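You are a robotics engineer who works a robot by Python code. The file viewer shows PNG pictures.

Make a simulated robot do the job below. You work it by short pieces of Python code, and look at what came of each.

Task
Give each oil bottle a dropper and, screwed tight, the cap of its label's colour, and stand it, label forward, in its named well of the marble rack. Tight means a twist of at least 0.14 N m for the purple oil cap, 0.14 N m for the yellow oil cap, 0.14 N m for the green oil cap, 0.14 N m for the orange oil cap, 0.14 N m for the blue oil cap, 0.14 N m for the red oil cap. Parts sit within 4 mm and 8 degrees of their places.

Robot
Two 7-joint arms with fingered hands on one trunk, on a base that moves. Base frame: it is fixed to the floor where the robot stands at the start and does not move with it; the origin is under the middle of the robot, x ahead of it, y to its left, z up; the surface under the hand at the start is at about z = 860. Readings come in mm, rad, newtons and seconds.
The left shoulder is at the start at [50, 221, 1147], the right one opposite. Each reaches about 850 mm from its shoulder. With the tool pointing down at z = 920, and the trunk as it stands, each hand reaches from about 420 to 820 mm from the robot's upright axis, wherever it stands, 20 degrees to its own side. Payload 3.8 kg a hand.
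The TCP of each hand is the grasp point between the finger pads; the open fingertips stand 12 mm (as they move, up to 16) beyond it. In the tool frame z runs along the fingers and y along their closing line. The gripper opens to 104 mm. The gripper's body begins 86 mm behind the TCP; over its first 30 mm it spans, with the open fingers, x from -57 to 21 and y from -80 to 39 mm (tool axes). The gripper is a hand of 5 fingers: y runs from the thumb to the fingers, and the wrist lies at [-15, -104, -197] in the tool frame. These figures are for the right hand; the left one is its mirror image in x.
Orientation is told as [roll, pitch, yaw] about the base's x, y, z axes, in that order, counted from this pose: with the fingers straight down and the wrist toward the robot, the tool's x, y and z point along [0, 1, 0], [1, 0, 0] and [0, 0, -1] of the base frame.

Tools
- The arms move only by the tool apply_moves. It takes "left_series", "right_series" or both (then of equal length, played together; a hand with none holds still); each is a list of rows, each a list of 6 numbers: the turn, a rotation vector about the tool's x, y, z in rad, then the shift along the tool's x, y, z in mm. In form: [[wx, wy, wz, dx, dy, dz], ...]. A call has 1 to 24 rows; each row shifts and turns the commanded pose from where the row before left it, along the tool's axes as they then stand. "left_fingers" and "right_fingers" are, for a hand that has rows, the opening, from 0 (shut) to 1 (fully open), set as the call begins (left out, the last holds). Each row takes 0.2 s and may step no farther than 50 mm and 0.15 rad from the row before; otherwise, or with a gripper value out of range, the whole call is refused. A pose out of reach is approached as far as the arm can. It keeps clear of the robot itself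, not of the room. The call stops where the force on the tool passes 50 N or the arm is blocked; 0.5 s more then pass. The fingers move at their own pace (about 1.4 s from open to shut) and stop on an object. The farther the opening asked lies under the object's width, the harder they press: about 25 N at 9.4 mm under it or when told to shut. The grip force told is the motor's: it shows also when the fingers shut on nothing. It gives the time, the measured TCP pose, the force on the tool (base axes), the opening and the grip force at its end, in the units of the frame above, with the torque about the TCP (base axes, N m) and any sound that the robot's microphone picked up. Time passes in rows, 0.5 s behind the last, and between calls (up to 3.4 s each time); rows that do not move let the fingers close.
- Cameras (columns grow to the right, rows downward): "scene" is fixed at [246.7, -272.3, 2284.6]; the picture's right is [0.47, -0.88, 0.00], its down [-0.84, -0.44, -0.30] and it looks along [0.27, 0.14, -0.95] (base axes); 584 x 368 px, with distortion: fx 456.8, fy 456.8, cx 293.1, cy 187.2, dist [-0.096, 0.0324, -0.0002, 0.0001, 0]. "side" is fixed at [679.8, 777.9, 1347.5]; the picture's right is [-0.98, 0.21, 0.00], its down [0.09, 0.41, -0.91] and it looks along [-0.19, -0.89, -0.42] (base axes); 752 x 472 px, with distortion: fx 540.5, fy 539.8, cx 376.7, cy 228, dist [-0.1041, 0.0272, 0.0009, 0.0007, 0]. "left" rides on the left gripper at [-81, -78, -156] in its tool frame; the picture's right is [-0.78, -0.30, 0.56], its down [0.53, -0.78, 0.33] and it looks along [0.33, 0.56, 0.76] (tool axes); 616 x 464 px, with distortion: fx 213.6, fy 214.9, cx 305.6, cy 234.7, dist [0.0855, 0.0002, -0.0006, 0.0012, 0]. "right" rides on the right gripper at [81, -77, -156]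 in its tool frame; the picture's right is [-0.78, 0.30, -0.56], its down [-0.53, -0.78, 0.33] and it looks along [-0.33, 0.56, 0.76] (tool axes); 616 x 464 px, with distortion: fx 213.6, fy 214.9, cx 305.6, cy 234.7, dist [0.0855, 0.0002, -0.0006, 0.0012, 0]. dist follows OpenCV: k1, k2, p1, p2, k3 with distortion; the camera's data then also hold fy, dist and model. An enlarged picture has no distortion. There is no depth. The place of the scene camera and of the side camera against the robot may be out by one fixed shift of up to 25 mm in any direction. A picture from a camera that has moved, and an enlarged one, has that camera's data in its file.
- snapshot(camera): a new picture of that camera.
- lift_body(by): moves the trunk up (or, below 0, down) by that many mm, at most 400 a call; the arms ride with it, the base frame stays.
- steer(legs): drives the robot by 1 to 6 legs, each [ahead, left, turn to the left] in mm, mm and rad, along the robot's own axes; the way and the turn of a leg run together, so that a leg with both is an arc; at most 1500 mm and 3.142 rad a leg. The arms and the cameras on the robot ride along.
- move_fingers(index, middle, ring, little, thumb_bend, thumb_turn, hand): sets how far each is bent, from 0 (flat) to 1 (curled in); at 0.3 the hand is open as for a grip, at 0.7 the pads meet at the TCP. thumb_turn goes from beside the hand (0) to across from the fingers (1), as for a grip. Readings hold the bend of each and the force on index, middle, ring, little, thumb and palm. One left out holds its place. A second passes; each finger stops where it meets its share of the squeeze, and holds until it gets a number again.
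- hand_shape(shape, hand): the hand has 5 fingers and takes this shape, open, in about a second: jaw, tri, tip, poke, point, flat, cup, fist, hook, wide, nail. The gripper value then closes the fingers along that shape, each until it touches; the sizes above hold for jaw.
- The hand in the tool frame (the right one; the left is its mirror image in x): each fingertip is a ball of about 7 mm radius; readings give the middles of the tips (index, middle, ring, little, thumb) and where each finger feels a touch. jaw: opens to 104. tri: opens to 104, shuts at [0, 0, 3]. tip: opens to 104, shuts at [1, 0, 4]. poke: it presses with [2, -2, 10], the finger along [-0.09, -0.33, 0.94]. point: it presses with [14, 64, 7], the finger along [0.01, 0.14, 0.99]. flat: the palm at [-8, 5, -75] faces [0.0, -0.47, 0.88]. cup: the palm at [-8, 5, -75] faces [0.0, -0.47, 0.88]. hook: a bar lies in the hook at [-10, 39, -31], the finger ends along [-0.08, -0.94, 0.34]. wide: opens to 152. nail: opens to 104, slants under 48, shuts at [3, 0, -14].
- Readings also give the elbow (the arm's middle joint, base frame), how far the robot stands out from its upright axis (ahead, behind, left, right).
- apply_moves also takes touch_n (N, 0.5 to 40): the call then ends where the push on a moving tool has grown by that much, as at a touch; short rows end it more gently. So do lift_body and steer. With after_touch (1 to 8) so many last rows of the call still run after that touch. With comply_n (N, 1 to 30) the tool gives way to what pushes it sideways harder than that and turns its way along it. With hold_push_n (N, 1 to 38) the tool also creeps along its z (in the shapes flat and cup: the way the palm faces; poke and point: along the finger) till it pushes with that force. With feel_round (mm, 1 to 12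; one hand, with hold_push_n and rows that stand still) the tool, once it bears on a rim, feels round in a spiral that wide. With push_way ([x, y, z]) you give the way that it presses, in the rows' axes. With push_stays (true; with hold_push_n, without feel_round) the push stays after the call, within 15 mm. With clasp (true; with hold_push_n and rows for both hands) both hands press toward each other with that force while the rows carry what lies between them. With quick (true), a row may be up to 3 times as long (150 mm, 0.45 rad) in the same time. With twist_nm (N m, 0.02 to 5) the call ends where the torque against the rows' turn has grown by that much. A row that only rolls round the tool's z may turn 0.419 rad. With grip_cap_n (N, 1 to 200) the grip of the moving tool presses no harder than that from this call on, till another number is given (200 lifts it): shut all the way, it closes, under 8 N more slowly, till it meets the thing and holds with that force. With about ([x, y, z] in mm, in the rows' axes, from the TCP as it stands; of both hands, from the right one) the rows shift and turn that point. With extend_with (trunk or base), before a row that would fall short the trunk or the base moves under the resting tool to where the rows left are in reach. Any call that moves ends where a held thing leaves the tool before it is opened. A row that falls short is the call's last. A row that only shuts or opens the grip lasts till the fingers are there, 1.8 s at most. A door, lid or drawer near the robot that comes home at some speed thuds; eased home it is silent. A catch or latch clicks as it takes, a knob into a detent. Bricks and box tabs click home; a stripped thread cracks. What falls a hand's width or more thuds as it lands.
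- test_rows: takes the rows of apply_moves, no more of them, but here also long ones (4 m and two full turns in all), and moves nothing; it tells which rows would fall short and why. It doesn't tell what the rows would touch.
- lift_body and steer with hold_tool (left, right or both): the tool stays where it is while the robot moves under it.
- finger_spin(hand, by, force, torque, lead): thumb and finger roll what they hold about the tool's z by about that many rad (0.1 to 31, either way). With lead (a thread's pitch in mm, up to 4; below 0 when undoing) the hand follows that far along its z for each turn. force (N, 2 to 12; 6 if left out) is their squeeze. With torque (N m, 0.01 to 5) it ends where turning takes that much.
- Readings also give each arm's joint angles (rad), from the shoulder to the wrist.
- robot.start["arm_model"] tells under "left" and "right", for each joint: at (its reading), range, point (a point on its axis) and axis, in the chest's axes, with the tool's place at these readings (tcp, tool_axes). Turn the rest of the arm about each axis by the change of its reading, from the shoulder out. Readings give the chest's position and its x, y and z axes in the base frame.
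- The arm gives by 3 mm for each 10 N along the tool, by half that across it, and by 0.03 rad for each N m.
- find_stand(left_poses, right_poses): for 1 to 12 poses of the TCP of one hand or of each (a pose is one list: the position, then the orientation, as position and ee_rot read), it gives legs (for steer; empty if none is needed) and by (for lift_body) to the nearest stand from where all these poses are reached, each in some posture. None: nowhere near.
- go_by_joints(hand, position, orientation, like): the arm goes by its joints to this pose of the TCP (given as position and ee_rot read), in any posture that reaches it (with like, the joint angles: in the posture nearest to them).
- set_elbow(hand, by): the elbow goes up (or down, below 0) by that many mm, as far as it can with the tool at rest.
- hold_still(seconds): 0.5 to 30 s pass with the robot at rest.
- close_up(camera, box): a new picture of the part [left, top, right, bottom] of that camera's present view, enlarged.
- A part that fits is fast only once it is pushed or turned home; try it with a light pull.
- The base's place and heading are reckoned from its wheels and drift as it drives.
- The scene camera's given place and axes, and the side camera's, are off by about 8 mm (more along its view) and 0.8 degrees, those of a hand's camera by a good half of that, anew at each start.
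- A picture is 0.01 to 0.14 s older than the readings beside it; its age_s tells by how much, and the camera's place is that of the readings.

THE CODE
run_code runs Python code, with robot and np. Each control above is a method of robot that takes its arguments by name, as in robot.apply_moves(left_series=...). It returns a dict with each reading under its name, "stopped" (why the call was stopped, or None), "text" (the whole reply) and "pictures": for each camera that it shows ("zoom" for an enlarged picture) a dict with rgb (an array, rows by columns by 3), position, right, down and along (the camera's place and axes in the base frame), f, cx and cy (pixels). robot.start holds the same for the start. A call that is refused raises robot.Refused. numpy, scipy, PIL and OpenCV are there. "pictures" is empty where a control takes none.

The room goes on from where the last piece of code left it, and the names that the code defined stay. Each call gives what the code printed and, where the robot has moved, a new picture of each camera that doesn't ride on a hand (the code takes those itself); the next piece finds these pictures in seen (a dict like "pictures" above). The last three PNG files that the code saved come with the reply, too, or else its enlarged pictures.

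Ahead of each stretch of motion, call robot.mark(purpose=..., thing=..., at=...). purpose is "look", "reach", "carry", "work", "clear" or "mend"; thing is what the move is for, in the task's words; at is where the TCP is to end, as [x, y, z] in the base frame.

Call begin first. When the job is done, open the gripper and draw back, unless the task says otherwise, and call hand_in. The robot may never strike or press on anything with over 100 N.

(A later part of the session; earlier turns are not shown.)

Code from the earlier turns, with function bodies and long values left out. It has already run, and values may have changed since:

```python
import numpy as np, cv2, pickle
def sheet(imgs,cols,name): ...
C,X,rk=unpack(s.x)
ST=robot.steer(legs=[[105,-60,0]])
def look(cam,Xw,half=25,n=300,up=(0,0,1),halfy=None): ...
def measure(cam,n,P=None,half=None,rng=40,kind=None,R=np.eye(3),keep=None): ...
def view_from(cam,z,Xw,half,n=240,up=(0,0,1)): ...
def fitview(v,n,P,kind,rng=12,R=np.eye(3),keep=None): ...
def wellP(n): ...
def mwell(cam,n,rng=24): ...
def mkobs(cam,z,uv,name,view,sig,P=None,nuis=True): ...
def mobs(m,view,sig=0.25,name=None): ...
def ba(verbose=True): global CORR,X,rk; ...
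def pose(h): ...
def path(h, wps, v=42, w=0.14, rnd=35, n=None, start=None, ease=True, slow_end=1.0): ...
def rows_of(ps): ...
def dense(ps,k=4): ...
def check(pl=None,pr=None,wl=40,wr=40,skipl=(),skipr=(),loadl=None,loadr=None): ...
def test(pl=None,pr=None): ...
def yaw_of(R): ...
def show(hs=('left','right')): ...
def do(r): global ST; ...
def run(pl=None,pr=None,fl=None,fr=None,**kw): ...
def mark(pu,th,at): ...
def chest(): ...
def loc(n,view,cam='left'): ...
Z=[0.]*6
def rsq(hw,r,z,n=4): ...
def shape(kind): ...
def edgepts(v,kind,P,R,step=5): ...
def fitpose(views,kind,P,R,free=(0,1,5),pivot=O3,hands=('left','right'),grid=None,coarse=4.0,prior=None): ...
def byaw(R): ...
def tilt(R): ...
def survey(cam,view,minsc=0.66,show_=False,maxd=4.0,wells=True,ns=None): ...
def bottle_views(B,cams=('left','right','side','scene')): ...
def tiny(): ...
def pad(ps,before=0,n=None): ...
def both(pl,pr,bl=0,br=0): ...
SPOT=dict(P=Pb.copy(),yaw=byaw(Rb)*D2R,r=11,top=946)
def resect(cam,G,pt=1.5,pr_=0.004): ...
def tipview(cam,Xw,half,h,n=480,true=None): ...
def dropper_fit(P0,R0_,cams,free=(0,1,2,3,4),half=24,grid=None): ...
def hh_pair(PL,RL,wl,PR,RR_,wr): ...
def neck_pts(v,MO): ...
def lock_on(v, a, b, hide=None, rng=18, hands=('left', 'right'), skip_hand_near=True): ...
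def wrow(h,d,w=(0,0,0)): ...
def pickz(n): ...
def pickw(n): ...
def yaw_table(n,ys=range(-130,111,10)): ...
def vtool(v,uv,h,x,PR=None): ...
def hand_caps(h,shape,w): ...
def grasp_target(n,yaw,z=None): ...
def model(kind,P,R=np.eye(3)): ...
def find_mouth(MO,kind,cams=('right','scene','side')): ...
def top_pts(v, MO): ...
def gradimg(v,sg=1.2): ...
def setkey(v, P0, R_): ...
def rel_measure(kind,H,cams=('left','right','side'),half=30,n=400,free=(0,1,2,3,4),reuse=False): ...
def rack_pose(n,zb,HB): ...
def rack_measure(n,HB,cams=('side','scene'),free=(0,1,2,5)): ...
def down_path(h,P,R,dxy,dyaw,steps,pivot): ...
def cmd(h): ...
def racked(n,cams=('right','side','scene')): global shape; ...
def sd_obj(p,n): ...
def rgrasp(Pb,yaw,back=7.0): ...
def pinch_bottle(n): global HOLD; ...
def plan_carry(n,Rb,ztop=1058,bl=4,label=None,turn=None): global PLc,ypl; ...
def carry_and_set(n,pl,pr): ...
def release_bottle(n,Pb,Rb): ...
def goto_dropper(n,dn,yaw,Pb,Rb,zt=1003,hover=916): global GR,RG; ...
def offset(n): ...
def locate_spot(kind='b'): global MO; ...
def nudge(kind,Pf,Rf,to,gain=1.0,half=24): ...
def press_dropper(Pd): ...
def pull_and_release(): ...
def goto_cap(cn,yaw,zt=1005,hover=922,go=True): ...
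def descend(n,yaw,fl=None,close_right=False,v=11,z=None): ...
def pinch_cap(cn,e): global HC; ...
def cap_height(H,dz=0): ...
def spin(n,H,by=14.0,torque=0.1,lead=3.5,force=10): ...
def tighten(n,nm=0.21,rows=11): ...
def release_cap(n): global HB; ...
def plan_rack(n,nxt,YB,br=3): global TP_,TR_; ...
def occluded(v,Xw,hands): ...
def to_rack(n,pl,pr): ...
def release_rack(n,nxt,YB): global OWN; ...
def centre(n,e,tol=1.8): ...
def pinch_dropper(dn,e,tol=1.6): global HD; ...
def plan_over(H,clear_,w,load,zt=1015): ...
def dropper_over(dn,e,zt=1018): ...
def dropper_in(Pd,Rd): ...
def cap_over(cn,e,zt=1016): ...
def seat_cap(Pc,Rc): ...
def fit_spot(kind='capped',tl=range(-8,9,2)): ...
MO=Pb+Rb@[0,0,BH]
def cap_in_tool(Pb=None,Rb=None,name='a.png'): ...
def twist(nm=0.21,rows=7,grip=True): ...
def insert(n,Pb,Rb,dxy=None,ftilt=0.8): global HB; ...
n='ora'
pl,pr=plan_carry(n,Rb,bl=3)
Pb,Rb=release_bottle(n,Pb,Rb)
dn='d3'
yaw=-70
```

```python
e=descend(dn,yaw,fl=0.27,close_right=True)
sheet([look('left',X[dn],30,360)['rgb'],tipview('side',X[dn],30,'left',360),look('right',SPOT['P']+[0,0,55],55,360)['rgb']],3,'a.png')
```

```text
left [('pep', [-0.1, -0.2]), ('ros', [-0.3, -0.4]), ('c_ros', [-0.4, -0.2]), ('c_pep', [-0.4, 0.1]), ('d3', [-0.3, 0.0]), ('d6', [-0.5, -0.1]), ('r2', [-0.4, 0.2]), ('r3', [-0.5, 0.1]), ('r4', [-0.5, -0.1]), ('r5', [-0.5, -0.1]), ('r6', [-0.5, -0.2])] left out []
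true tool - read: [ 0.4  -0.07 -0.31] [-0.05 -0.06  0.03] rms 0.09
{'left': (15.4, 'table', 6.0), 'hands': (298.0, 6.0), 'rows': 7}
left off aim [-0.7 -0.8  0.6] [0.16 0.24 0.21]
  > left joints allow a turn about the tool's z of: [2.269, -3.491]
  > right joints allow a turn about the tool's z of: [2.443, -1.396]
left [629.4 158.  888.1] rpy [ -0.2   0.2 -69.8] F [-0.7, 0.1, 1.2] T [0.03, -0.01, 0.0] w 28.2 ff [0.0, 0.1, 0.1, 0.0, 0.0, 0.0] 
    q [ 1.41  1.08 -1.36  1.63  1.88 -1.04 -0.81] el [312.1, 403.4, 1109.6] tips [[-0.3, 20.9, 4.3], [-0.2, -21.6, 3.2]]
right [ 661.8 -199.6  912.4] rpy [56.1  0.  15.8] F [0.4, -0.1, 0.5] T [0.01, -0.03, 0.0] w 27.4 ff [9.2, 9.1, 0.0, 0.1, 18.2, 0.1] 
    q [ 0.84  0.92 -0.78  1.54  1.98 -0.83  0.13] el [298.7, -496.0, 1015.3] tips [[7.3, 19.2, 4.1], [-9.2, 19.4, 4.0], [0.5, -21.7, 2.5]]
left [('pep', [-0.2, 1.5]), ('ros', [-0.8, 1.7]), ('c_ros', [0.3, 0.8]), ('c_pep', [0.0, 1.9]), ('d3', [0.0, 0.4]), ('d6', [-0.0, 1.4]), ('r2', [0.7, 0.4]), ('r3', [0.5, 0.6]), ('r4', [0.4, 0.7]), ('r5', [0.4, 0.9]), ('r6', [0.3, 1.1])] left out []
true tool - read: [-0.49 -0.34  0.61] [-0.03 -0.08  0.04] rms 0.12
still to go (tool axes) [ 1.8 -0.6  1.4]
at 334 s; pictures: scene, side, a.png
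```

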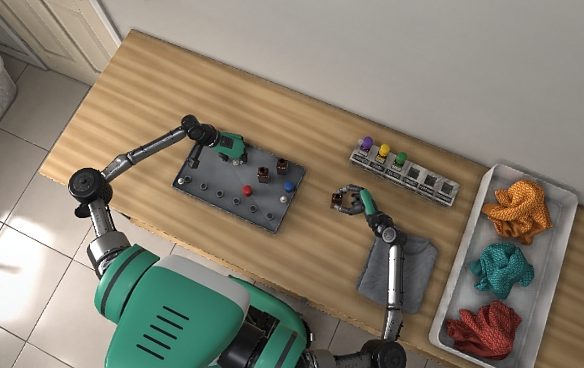

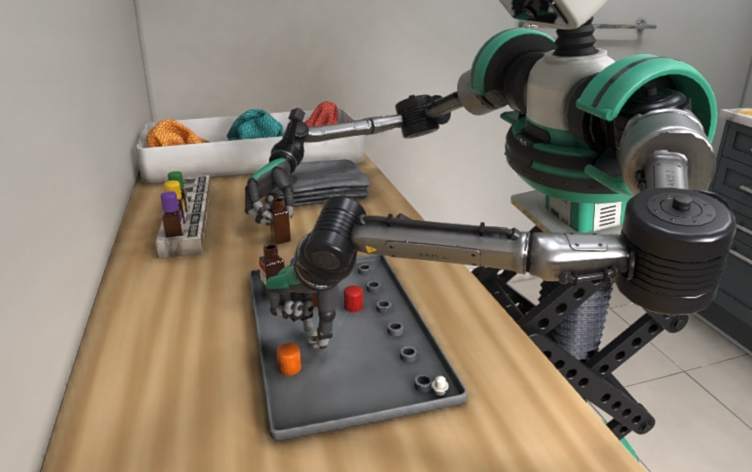

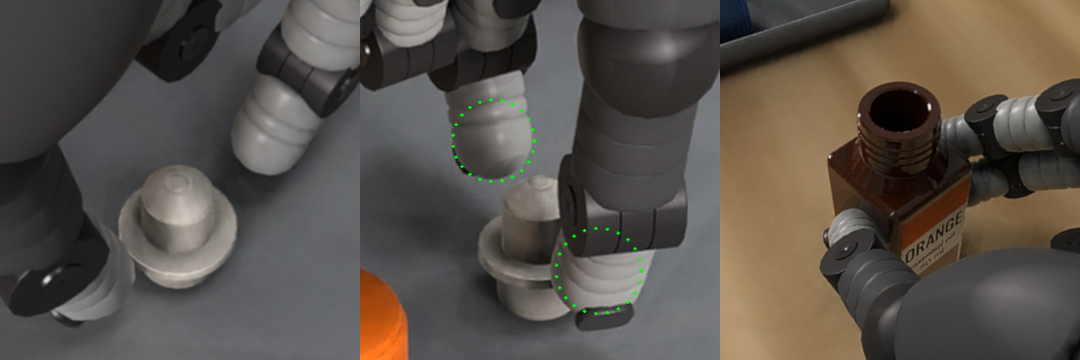

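```python
PSI=-76
Pd,Rd=dropper_over(dn,e,zt=1020)
```

```text
left [('pep', [0.6, 1.0]), ('ros', [0.3, 0.9]), ('c_ros', [0.7, 0.7]), ('c_pep', [0.6, 1.3]), ('d3', [0.5, 0.6]), ('d6', [0.5, 0.9]), ('r2', [0.9, 0.7]), ('r3', [0.8, 0.8]), ('r4', [0.7, 0.8]), ('r5', [0.7, 0.7]), ('r6', [0.8, 0.7])] left out []
true tool - read: [-0.76 -0.59  0.24] [ 0.01 -0.04  0.02] rms 0.11
still to go (tool axes) [0.4 0.4 0.6]
  > left joints allow a turn about the tool's z of: [2.269, -3.491]
left [630.2 161.3 887.4] rpy [ -0.2   0.2 -69.8] F [0.5, -0.2, 0.2] T [0.02, 0.0, -0.01] w 9.8 ff [6.0, 0.0, 0.0, 0.1, 6.1, 0.1] 
    q [ 1.41  1.08 -1.36  1.63  1.88 -1.04 -0.82] el [313.5, 403.7, 1105.6] tips [[-1.1, 11.3, 4.2], [0.1, -12.2, 3.2]]
[0.767 1.015 0.   ] 0.681504298124117
[ 0.312  0.802 20.989]
[('right', np.float64(0.8), array([ 657.4, -193.8,  946.5])), ('scene', np.float64(0.71), array([ 657.6, -192.6,  946.5])), ('side', np.float64(0.69), array([ 657.9, -192.3,  946.5]))]
mouth [ 657.599 -192.582  946.5  ]
{'left': (14.6, 'table', 0.0), 'left load': (29.9, 'c_ora', 1.0), 'hands': (29.5, 14.0), 'rows': 15} every row is in reach
left off aim [0.5 1.1 2. ] [-0.44 -0.11 -0.2 ]
  > left joints allow a turn about the tool's z of: [0.698, -2.094]
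left [ 657.6 -190.8  975. ] rpy [  0.   -0.5 -76.2] F [0.0, 0.2, -0.2] T [0.0, -0.03, 0.03] w 9.7 ff [6.5, 0.0, 0.0, 0.0, 6.3, 0.1] 
    q [ 1.65  0.15 -1.42  1.17  1.69 -1.06 -0.37] el [448.1, 174.2, 1138.2] tips [[-1.1, 11.3, 4.2], [-1.2, -11.9, 1.8]]
left [-1.2 -0. ]; right [0.7 0.5]; side [-0.9  0. ]; 
 dropper foot - mouth [-2.7  1.7  8.3] tilt [ 1.7 -1.5] sc 0.68 vs read [-3.2  0.8  0.8]
at 340 s; pictures: scene, side, b.png, a.png
```

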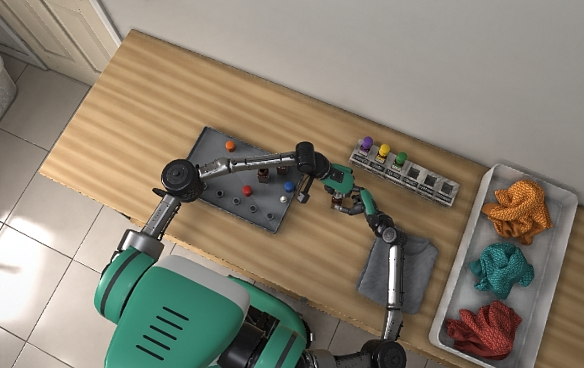

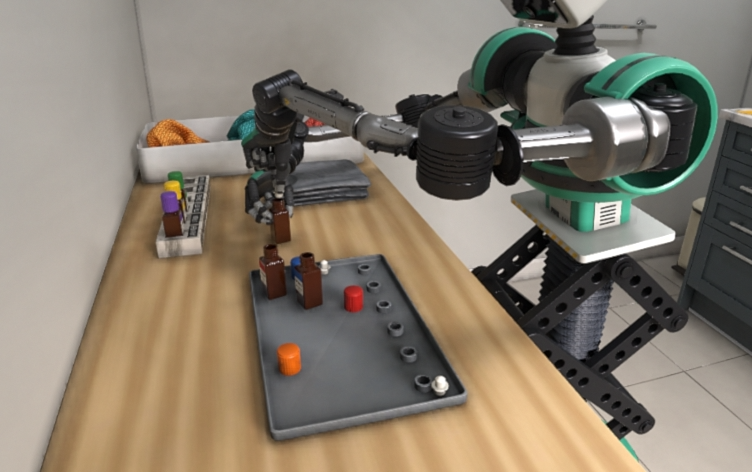

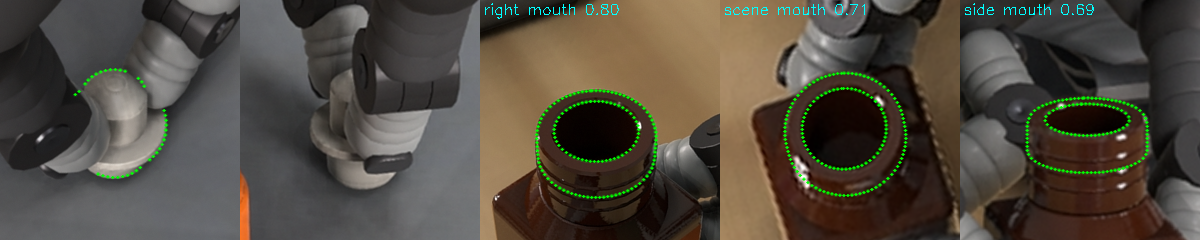

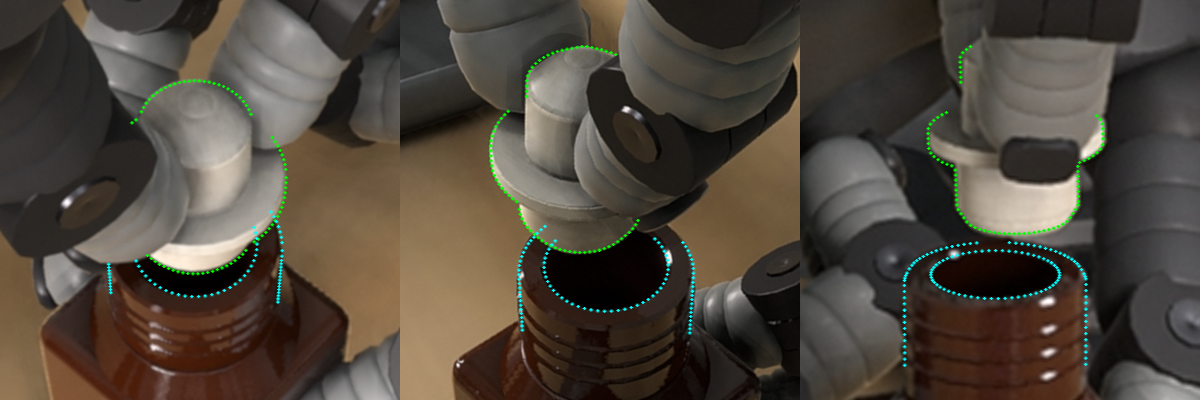

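```python
ok,Pd,Rd=dropper_in(Pd,Rd); print(ok)
```

```text
cmd - read [-1.8 -0.7 -0.4] step [ 3.6 -1.4 -5.9]
moved [ 2.4 -2.8 -6.3] F [0.0, 0.4, -0.8]
left [-0.9 -0.3]; right [0.7 0.5]; side [-0.7 -0.2]; 
 dropper foot - mouth [0.3 0.1 2.2] tilt [ 1.2 -2.4] sc 0.7 vs read [0.6 1.1 0.2]
STOPPED: stopped in row 8 (left hand): the force on the tool changed by as much as was asked; the commanded pose now lies on the row's line, as far along as the tool got
  > left joints allow a turn about the tool's z of: [0.524, -2.094]
  > heard: snap
  > stopped in row 8 (left hand): the force on the tool changed by as much as was asked; the commanded pose now lies on the row's line, as far along as the tool got
left [ 658.2 -194.1  958.6] rpy [  0.   -0.5 -76.2] F [-0.4, 0.1, 1.0] T [-0.02, 0.01, -0.01] w 7.8 ff [11.1, 0.1, 0.0, 0.0, 11.3, 0.0] 
    q [ 1.62  0.14 -1.42  1.15  1.67 -1.04 -0.39] el [446.0, 171.9, 1130.3] tips [[-1.2, 10.7, 4.0], [-0.9, -10.9, 3.4]]
right [ 661.8 -200.3  912.4] rpy [56.1  0.  15.8] F [-0.8, -0.4, 1.0] T [0.01, 0.0, -0.02] w 24.1 ff [9.6, 10.4, 0.0, 0.1, 20.0, 0.0] 
    q [ 0.84  0.91 -0.77  1.53  1.98 -0.83  0.12] el [297.7, -498.0, 1017.8] tips [[7.3, 19.2, 4.1], [-8.5, 19.3, 3.3], [-0.4, -21.9, 3.2]]
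moved [ -1.8  -0.5 -10.1] expected -11.257202026299842
True
at 343 s; pictures: scene, side, b.png, a.png
```

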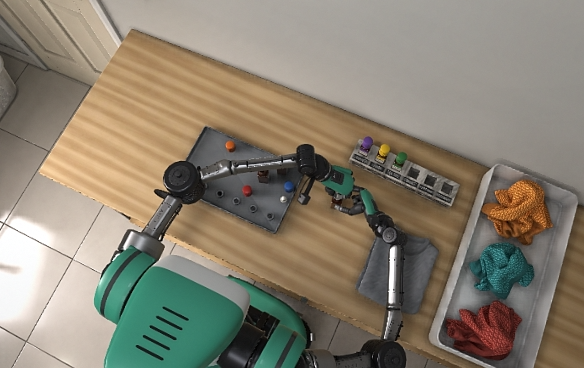

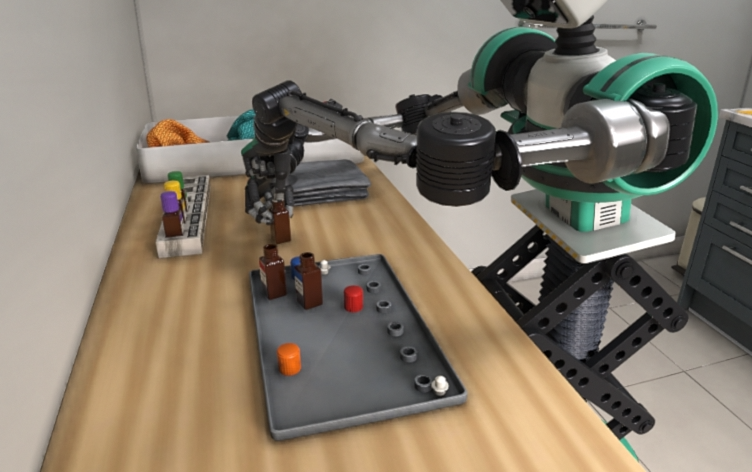

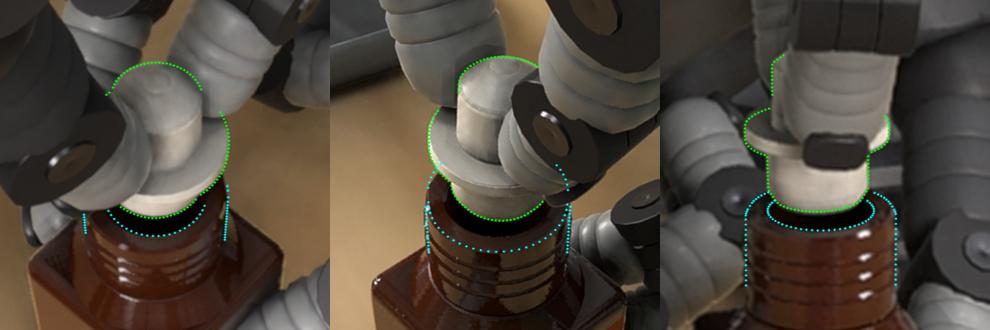

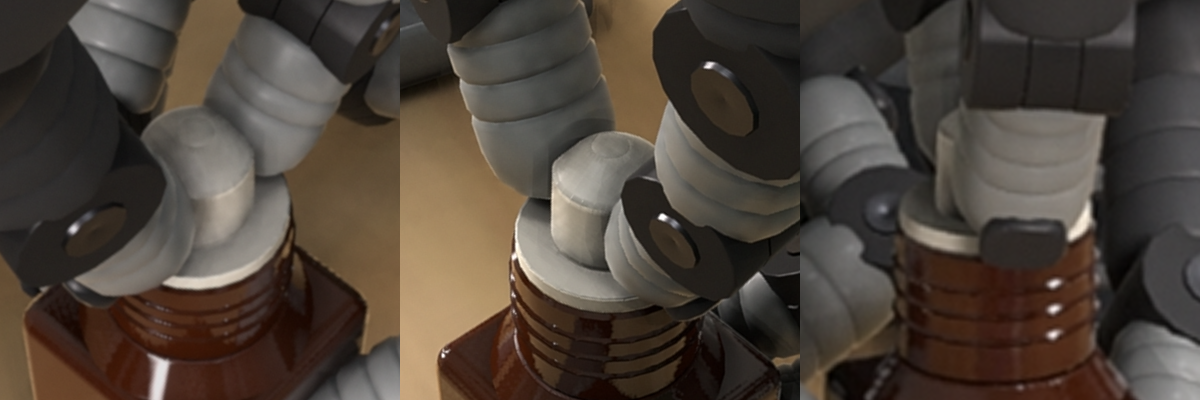

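```python
pull_and_release()
cn='c_ora'; yaw_table(cn)
yaw=-74
goto_cap(cn,yaw,zt=1008)
sheet([look('left',X[cn],45,360)['rgb'],look('right',MO,22,360)['rgb'],look('side',MO,22,360)['rgb']],3,'a.png')
```

```text
pull: stopped in row 3 (left hand): the force on the tool changed by as much as was asked; the commanded pose now lies on the row's line, as far along as the tool got [0.5 0.  0.2] [-0.8, 0.6, 1.2]
c_ora -130:6 -120:9 -110:13 -100:17 -90:22 -80:20 -70:16 -60:11 -50:7 -40:5 -30:4 -20:3 -10:3 0:3 10:3 20:3 30:3 40:4 50:5 60:9 70:13 80:17 90:22 100:20 110:16
{'left': (17.6, 'c_ora', 14.0), 'hands': (15.7, 0.0), 'rows': 15} every row is in reach
left off aim [-2.5 -0.1  0.2] [0.04 0.07 0.03]
  > left joints allow a turn about the tool's z of: [1.222, -4.014]
left [667.  200.7 922.2] rpy [ -0.1   0.1 -74. ] F [-1.3, -0.3, -0.5] T [-0.03, -0.02, -0.04] w 40.3 ff [0.0, 0.0, 0.0, 0.0, 0.0, 0.0] 
    q [ 1.44  0.99 -1.27  1.36  1.95 -1.25 -1.02] el [338.7, 384.7, 1109.7] tips [[0.0, 29.3, 4.4], [-0.4, -28.7, 3.1]]
at 349 s; pictures: scene, side, a.png
```

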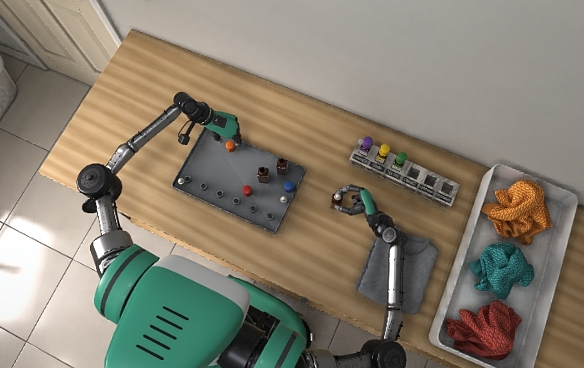

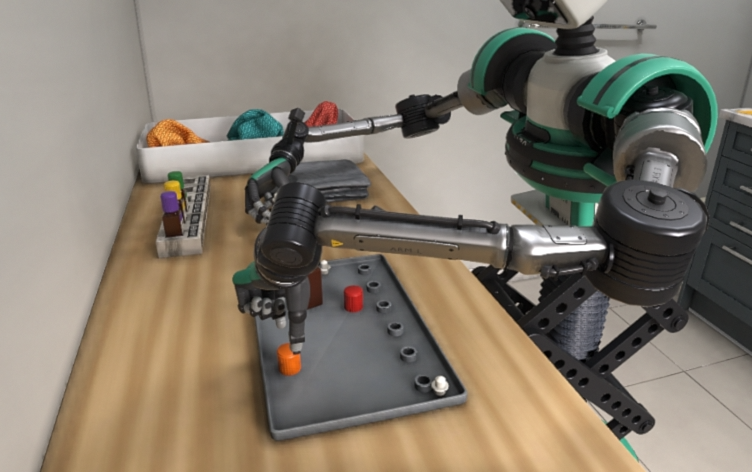

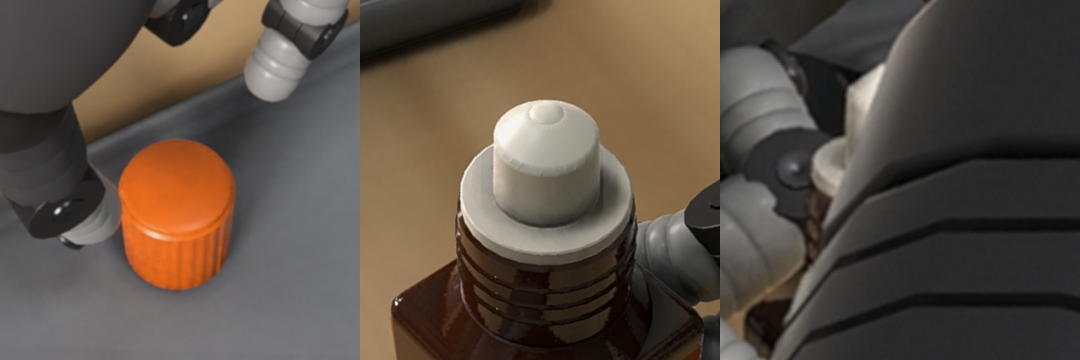

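```python
e=descend(cn,yaw)
sheet([look('left',X[cn],35,360)['rgb'],tipview('side',X[cn],35,'left',360)],2,'a.png')
```

```text
left [('pep', [-0.3, 2.5]), ('ros', [-0.9, 2.7]), ('c_ora', [-0.3, 1.1]), ('c_ros', [0.1, 1.8]), ('d6', [-0.2, 2.6]), ('r2', [0.5, 1.3]), ('r3', [0.4, 1.5]), ('r4', [0.2, 1.7]), ('r5', [0.2, 2.0])] left out ['c_pep', 'r6']
true tool - read: [-0.22 -0.88  0.86] [-0.04 -0.03  0.07] rms 0.05
{'left': (18.5, 'table', 6.0), 'hands': (335.7, 6.0), 'rows': 7}
left off aim [-1.6  0.4 -1.7] [0.04 0.07 0.03]
  > left joints allow a turn about the tool's z of: [1.396, -4.014]
left [668.  201.6 888.9] rpy [ -0.1   0.1 -74. ] F [-0.6, -0.6, 0.3] T [-0.01, 0.0, -0.03] w 40.3 ff [0.0, 0.0, 0.0, 0.0, 0.0, 0.0] 
    q [ 1.38  0.97 -1.27  1.34  1.94 -1.2  -1.06] el [335.8, 387.2, 1096.9] tips [[0.0, 29.3, 4.4], [-0.4, -28.7, 3.1]]
left [('pep', [0.0, 3.2]), ('ros', [-0.9, 4.2]), ('c_ora', [-0.0, 1.2]), ('c_ros', [0.7, 2.1]), ('d6', [0.4, 3.6]), ('r2', [0.8, 1.2]), ('r3', [0.8, 1.4]), ('r4', [0.8, 1.8]), ('r5', [0.8, 2.2])] left out ['c_pep', 'r6']
true tool - read: [-0.55 -0.93  0.84] [-0.14 -0.08 -0.01] rms 0.05
still to go (tool axes) [ 2.2  0.4 -1.3]
at 351 s; pictures: scene, side, a.png
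```

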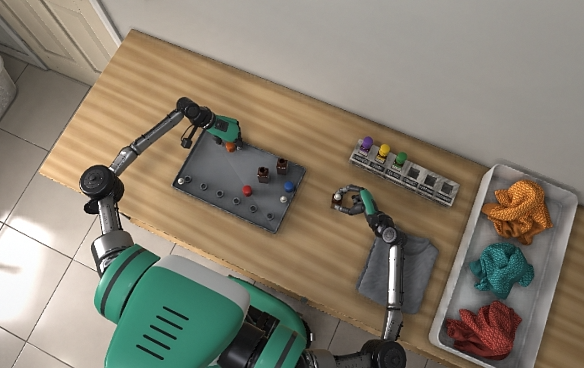

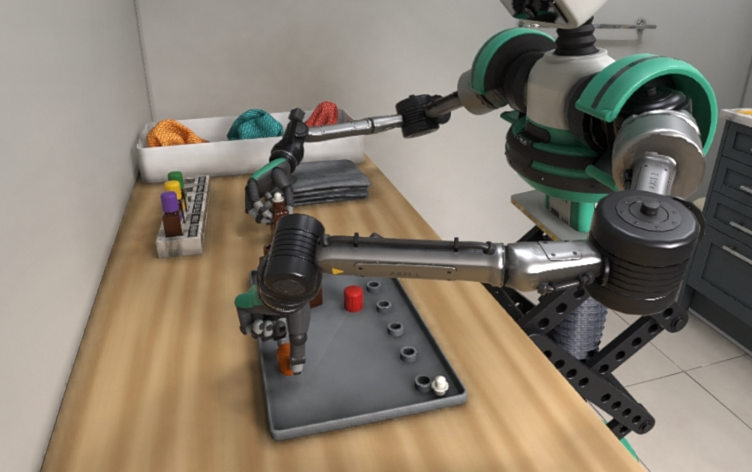

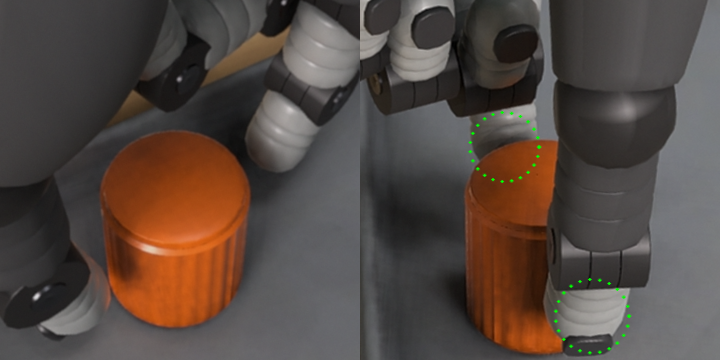

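```python
run([[0,0,0]+[float(x) for x in e*0.8],Z]); e=offset(cn)
PSI=-74
Pc,Rc=cap_over(cn,e,zt=1020)
```

```text
left [('pep', [-0.6, 1.8]), ('ros', [-1.1, 2.4]), ('c_ora', [-1.1, 1.2]), ('c_ros', [-0.5, 1.2]), ('d6', [-0.5, 1.5]), ('r2', [-0.6, 1.1]), ('r3', [-0.7, 1.1]), ('r4', [-0.7, 1.0]), ('r5', [-0.5, 1.0])] left out ['c_pep', 'r6']
true tool - read: [ 0.68 -1.06  0.5 ] [ 0.02 -0.12 -0.04] rms 0.08
still to go (tool axes) [-2.  -0.9  0.1]
  > left joints allow a turn about the tool's z of: [1.222, -4.014]
left [670.9 201.8 890.4] rpy [ -0.1   0.1 -74. ] F [0.6, -0.4, -0.1] T [-0.01, -0.02, -0.04] w 24.9 ff [9.2, 0.1, 0.1, 0.1, 9.3, 0.1] 
    q [ 1.38  0.97 -1.27  1.32  1.94 -1.21 -1.07] el [335.0, 383.2, 1098.6] tips [[-0.4, 19.8, 3.9], [0.1, -19.5, 3.3]]
[-2.234  1.069  0.   ] 0.7301413490838283
[-3.482 -2.065 23.837]
[('right', np.float64(0.85), array([ 656.6, -196.2,  946.5])), ('scene', np.float64(0.89), array([ 657.7, -193.2,  946.5])), ('side', np.float64(0.89), array([ 657.9, -194. ,  946.5]))]
mouth [ 657.659 -193.227  946.5  ]
{'left': (19.2, 'table', 0.0), 'left load': (45.1, 'ros', 7.5), 'hands': (30.8, 14.0), 'rows': 15} every row is in reach
left off aim [ 1.1  0.5 -0.5] [-0.01 -0.18  0.15]
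  > left joints allow a turn about the tool's z of: [0.698, -2.094]
left [ 662.7 -193.8  987.8] rpy [  0.2  -0.1 -73.9] F [0.1, 0.2, 0.3] T [0.03, 0.03, -0.01] w 24.5 ff [9.2, 0.0, 0.0, 0.0, 9.2, 0.1] 
    q [ 1.67  0.13 -1.41  1.14  1.66 -1.08 -0.32] el [448.9, 170.3, 1145.5] tips [[-0.4, 19.8, 3.9], [0.1, -19.5, 3.3]]
left [-0.8 -0.8]; right [0.5 1.9]; side [-0.2 -0.3]; 
 cap foot - mouth [ 2.6 -0.9 17.7] tilt [-0.2  0. ] sc 0.62 vs read [ 1.4 -1.3  0.2]
at 356 s; pictures: scene, side, b.png, a.png
```

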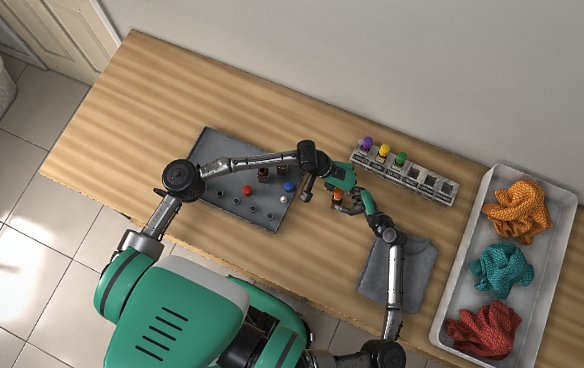

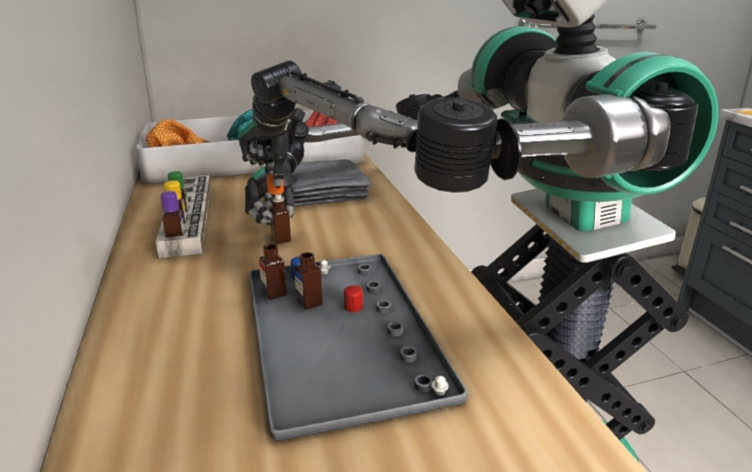

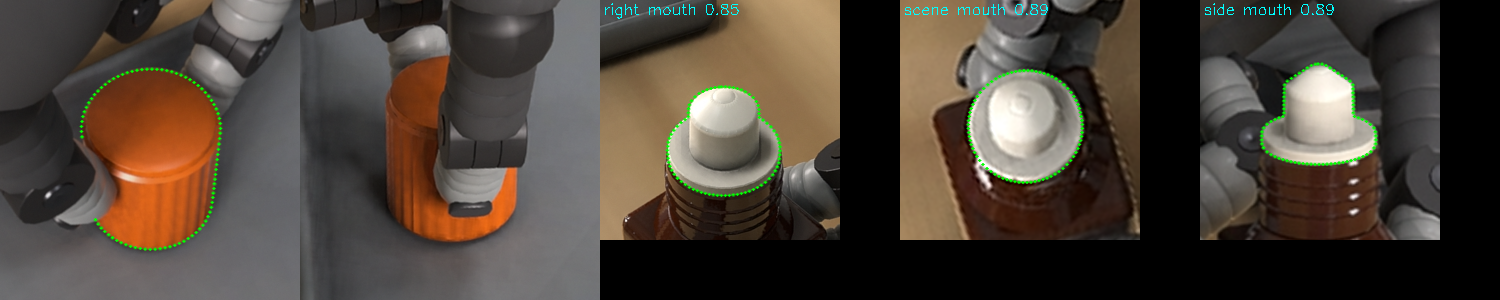

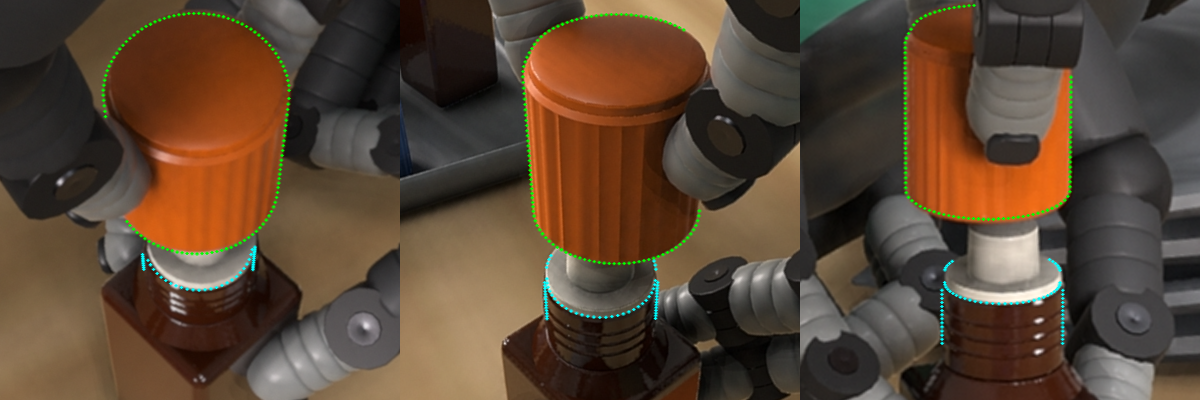

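```python
Pc,Rc=nudge('cap',Pc,Rc,7.5,half=34)
```

```text
cmd - read [-1.  -0.5 -0.6] step [-2.1  1.1 -9.8]
moved [ -1.4   1.4 -10.3] F [0.2, -0.2, 0.2]
left None; right [0.5 1.9]; side [-0.3 -0.2]; 
 cap foot - mouth [-0.7 -1.   8. ] tilt [1.  1.8] sc 0.64 vs read [-1.9 -1.5  0.7]
at 357 s; pictures: scene, side, a.png
```

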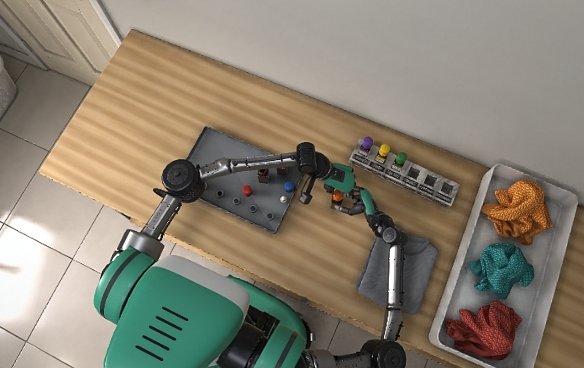

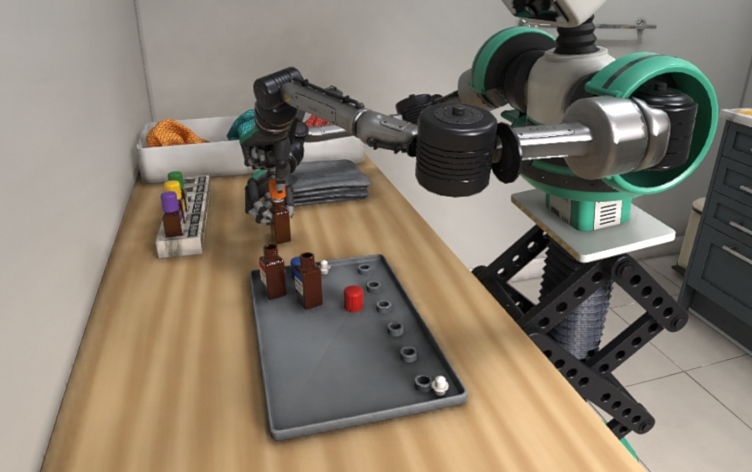

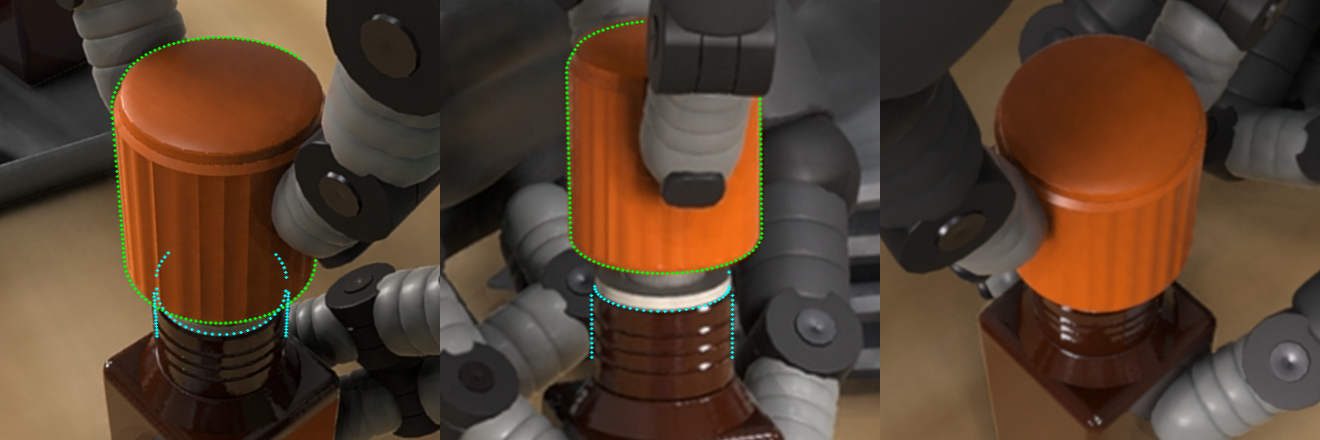

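```python
Pc=np.r_[MO[:2]+[-0.4,-0.4],Pc[2]]; Rc=np.eye(3)
H=seat_cap(Pc,Rc); P1=cap_height(H)
```

```text
cmd - read [-1.7 -0.6 -0.1] [0.9 0.5]
STOPPED: stopped in row 7 (left hand): the force on the tool changed by as much as was asked; the commanded pose now lies on the row's line, as far along as the tool got
  > left joints allow a turn about the tool's z of: [0.698, -2.094]
  > stopped in row 7 (left hand): the force on the tool changed by as much as was asked; the commanded pose now lies on the row's line, as far along as the tool got
left [ 661.2 -194.4  966.6] rpy [  0.2  -0.1 -74. ] F [-2.7, 0.8, 2.1] T [0.05, 0.02, -0.02] w 24.5 ff [9.1, 0.1, 0.0, 0.0, 9.9, 0.0] 
    q [ 1.63  0.14 -1.42  1.16  1.64 -1.05 -0.32] el [447.7, 173.6, 1135.2] tips [[-0.4, 19.8, 3.9], [0.1, -19.5, 3.3]]
moved [ -0.1  -2.  -10.9] foot over mouth -2.858193121083559
cap foot - mouth [-0.2 -1.  -5.3] [1.5 3.5] 0.64
at 359 s; pictures: scene, side, a.png
```

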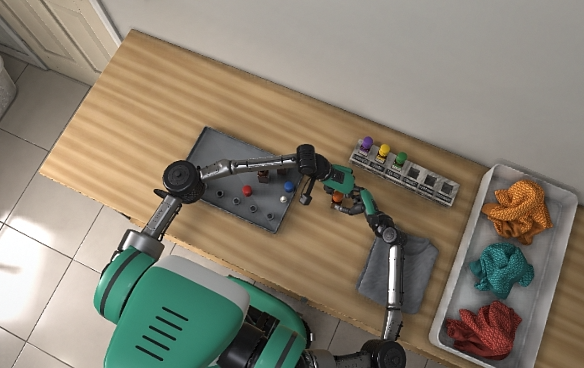

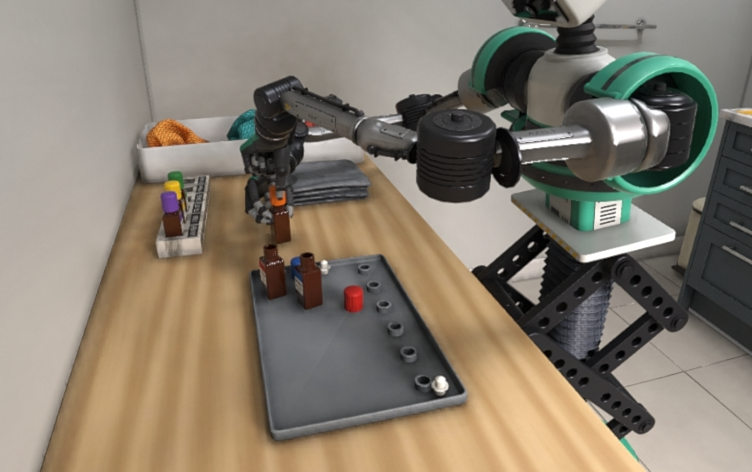

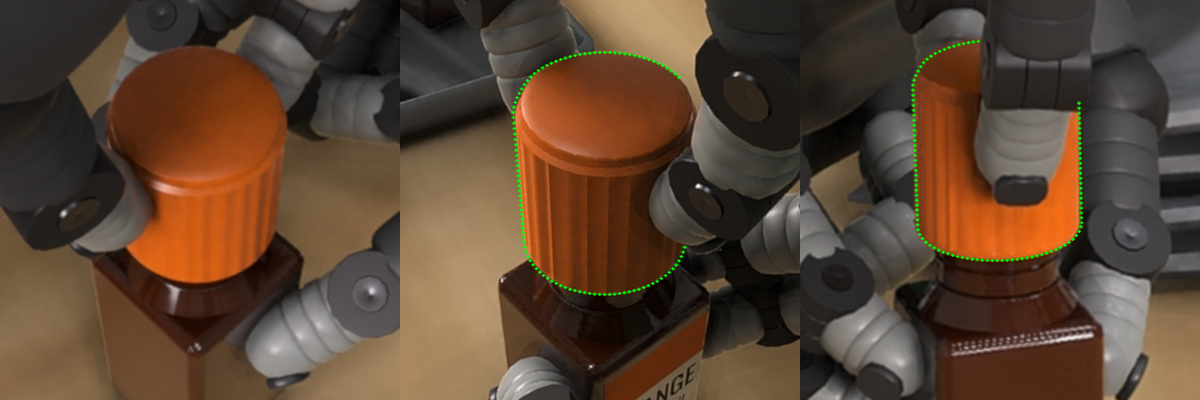

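```python
P1=spin(n,H,lead=3.8)
print(ST['text'][:600])
```

```text
STOPPED: the twist at the wrist rose to the torque asked for
  > fingers rolled: 11.903
  > strokes: 18
  > stopped: the twist at the wrist rose to the torque asked for
left [ 661.4 -193.5  959.1] rpy [  0.2  -0.1 -74. ] F [-0.3, -0.8, 0.7] T [0.01, -0.02, 0.01] w 23.6 ff [0.0, 0.0, 0.1, 0.0, 0.1, 0.1] 
    q [ 1.62  0.14 -1.42  1.16  1.63 -1.04 -0.33] el [444.8, 173.0, 1131.2] tips [[-9.0, 20.3, 3.8], [9.9, -20.4, 4.0]]
right [ 662.  -198.6  911.8] rpy [56.1  0.  15.8] F [0.2, -0.2, 1.2] T [0.03, -0.01, -0.03] w 21.5 ff [9.4, 9.7, 0.1, 0.1, 19.0, 0.0] 
    q [ 0.84  0.91 -0.78  1.53  1.98 -0.83  0.12] el [296.3, -498.5, 1018.2] tips [[7.8, 18.9, 3.3], [-7.8, 18.8, 3.8], [0.5, -21.8, 2.8]]
[ 0.2  0.9 -7.5] 36.0
cap foot - mouth [ -0.4   0.2 -12.8] [0.4 3.5] 0.58
t: 394.8
left_position: [661.4, -193.5, 959.1]
left_ee_rot: [0.003, -0.001, -1.291]
left_force: [-0.3, -0.8, 0.7]
left_wrist_torque: [0.01, -0.02, 0.01]
left_grip_width: 23.6
left_finger_force: 0.0
left_shape: tip
left_bend: [0.59, 0.95, 0.97, 0.98, 0.65, 1.0]
left_finger forces: [0.0, 0.0, 0.1, 0.0, 0.1, 0.1]
left_fingertips: [[-9.0, 20.3, 3.8], [8.3, -3.1, -51.4], [24.5, -6.4, -58.6], [35.7, -6.8, -63.6], [9.9, -20.4, 4.0]]
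left_joint angles: [1.618, 0.14, -1.422, 1.161, 1.628, -1.04, -0.326]
left_elbow: [444.8, 173.0, 1131.2]
right_position: [662.0, -198.6, 911.8]
right_ee_rot: [0.979, 0.0,
at 395 s; pictures: scene, side, a.png
```

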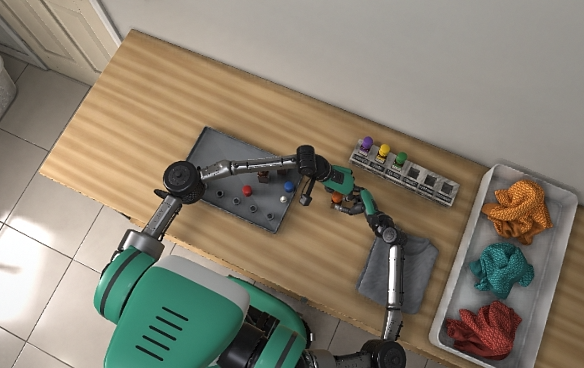

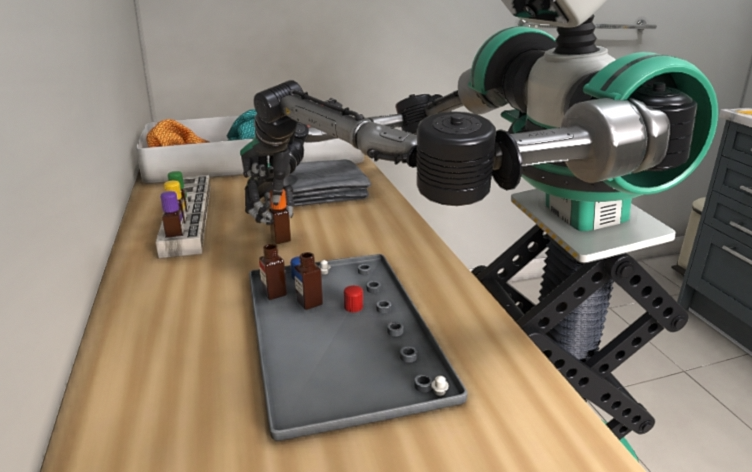

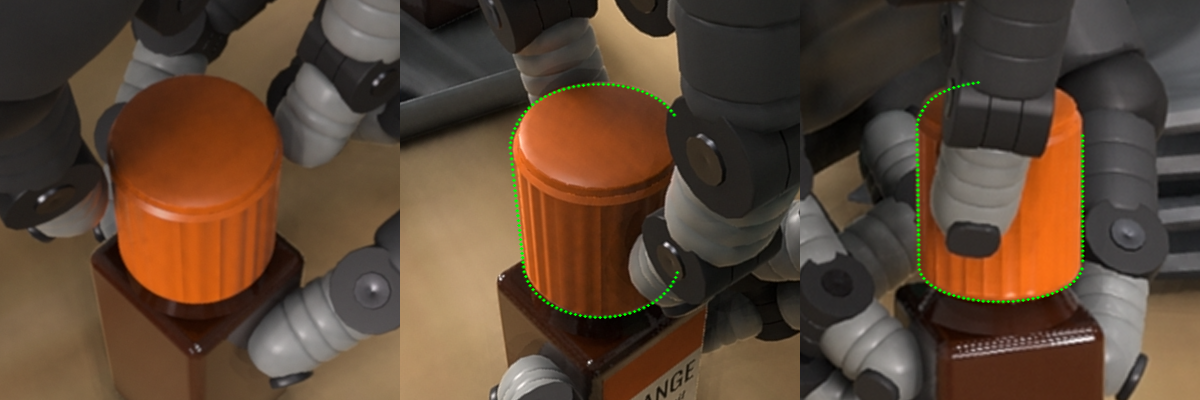

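```python
o=cap_in_tool(); print(cmd('left')[0]-pose('left')[0])
Pb,Rb=fit_spot(tl=range(-4,5,2))
```

```text
cap in tool: bottle fit [-1.9 -0.6  4. ] cap fit [-2.1 -1.1  4. ] free depth [-2.8 -1.7  2.6]
[-0.526  1.313 -2.162]
[ 658.18  -194.083  861.192] -75.93144603439144 [0.1 0.7] 0.5690055181046006
at 395 s; pictures: scene, side, a.png
```

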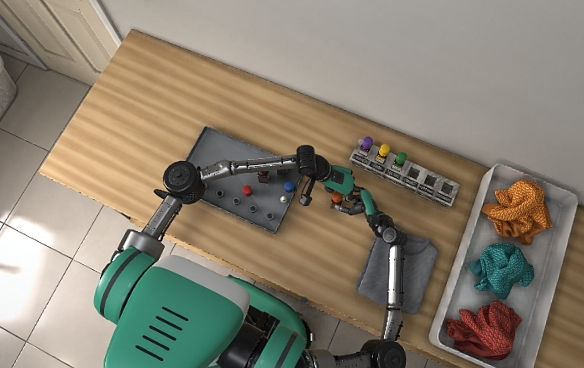

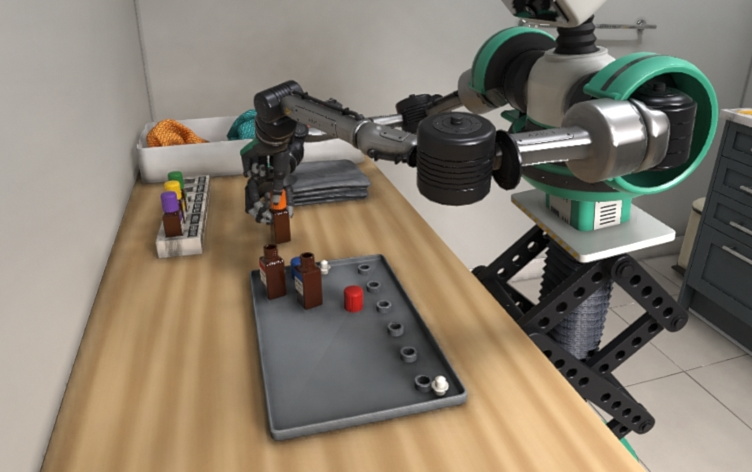

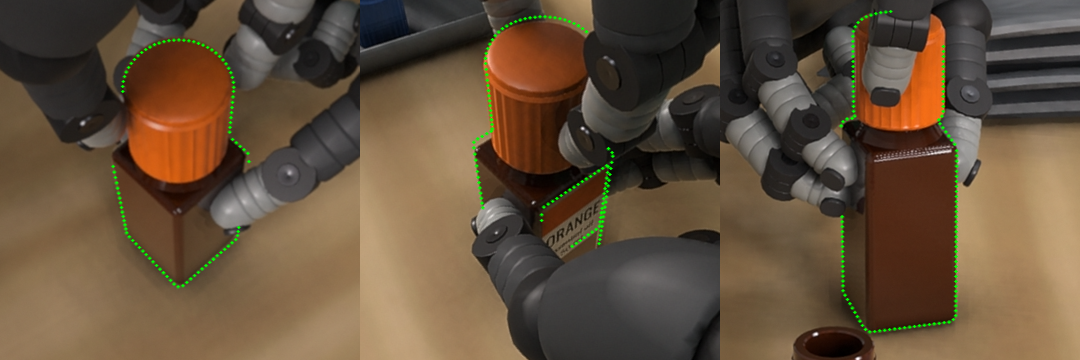

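```python
mark('work','orange oil cap',pose('left')[0]-[0,0,2])
run([[0,0,0,-1.2,0,0.3],Z],fl=0.36); show(['left'])
o=cap_in_tool()
```

```text
> left joints allow a turn about the tool's z of: [0.698, -2.094]
left [ 659.5 -194.3  958.8] rpy [  0.2  -0.1 -74. ] F [-0.7, -1.2, 0.2] T [0.0, 0.05, -0.02] w 33.2 ff [0.1, 0.1, 0.0, 0.0, 0.0, 0.1] 
    q [ 1.62  0.14 -1.42  1.17  1.63 -1.04 -0.32] el [444.8, 173.0, 1131.2] tips [[0.0, 25.3, 3.6], [0.6, -26.1, 3.0]]
cap in tool: bottle fit [-0.4 -2.7  3.7] cap fit [-0.4 -2.6  3.7] free depth [-0.8 -3.   2.9]
at 396 s; pictures: scene, side, a.png
```

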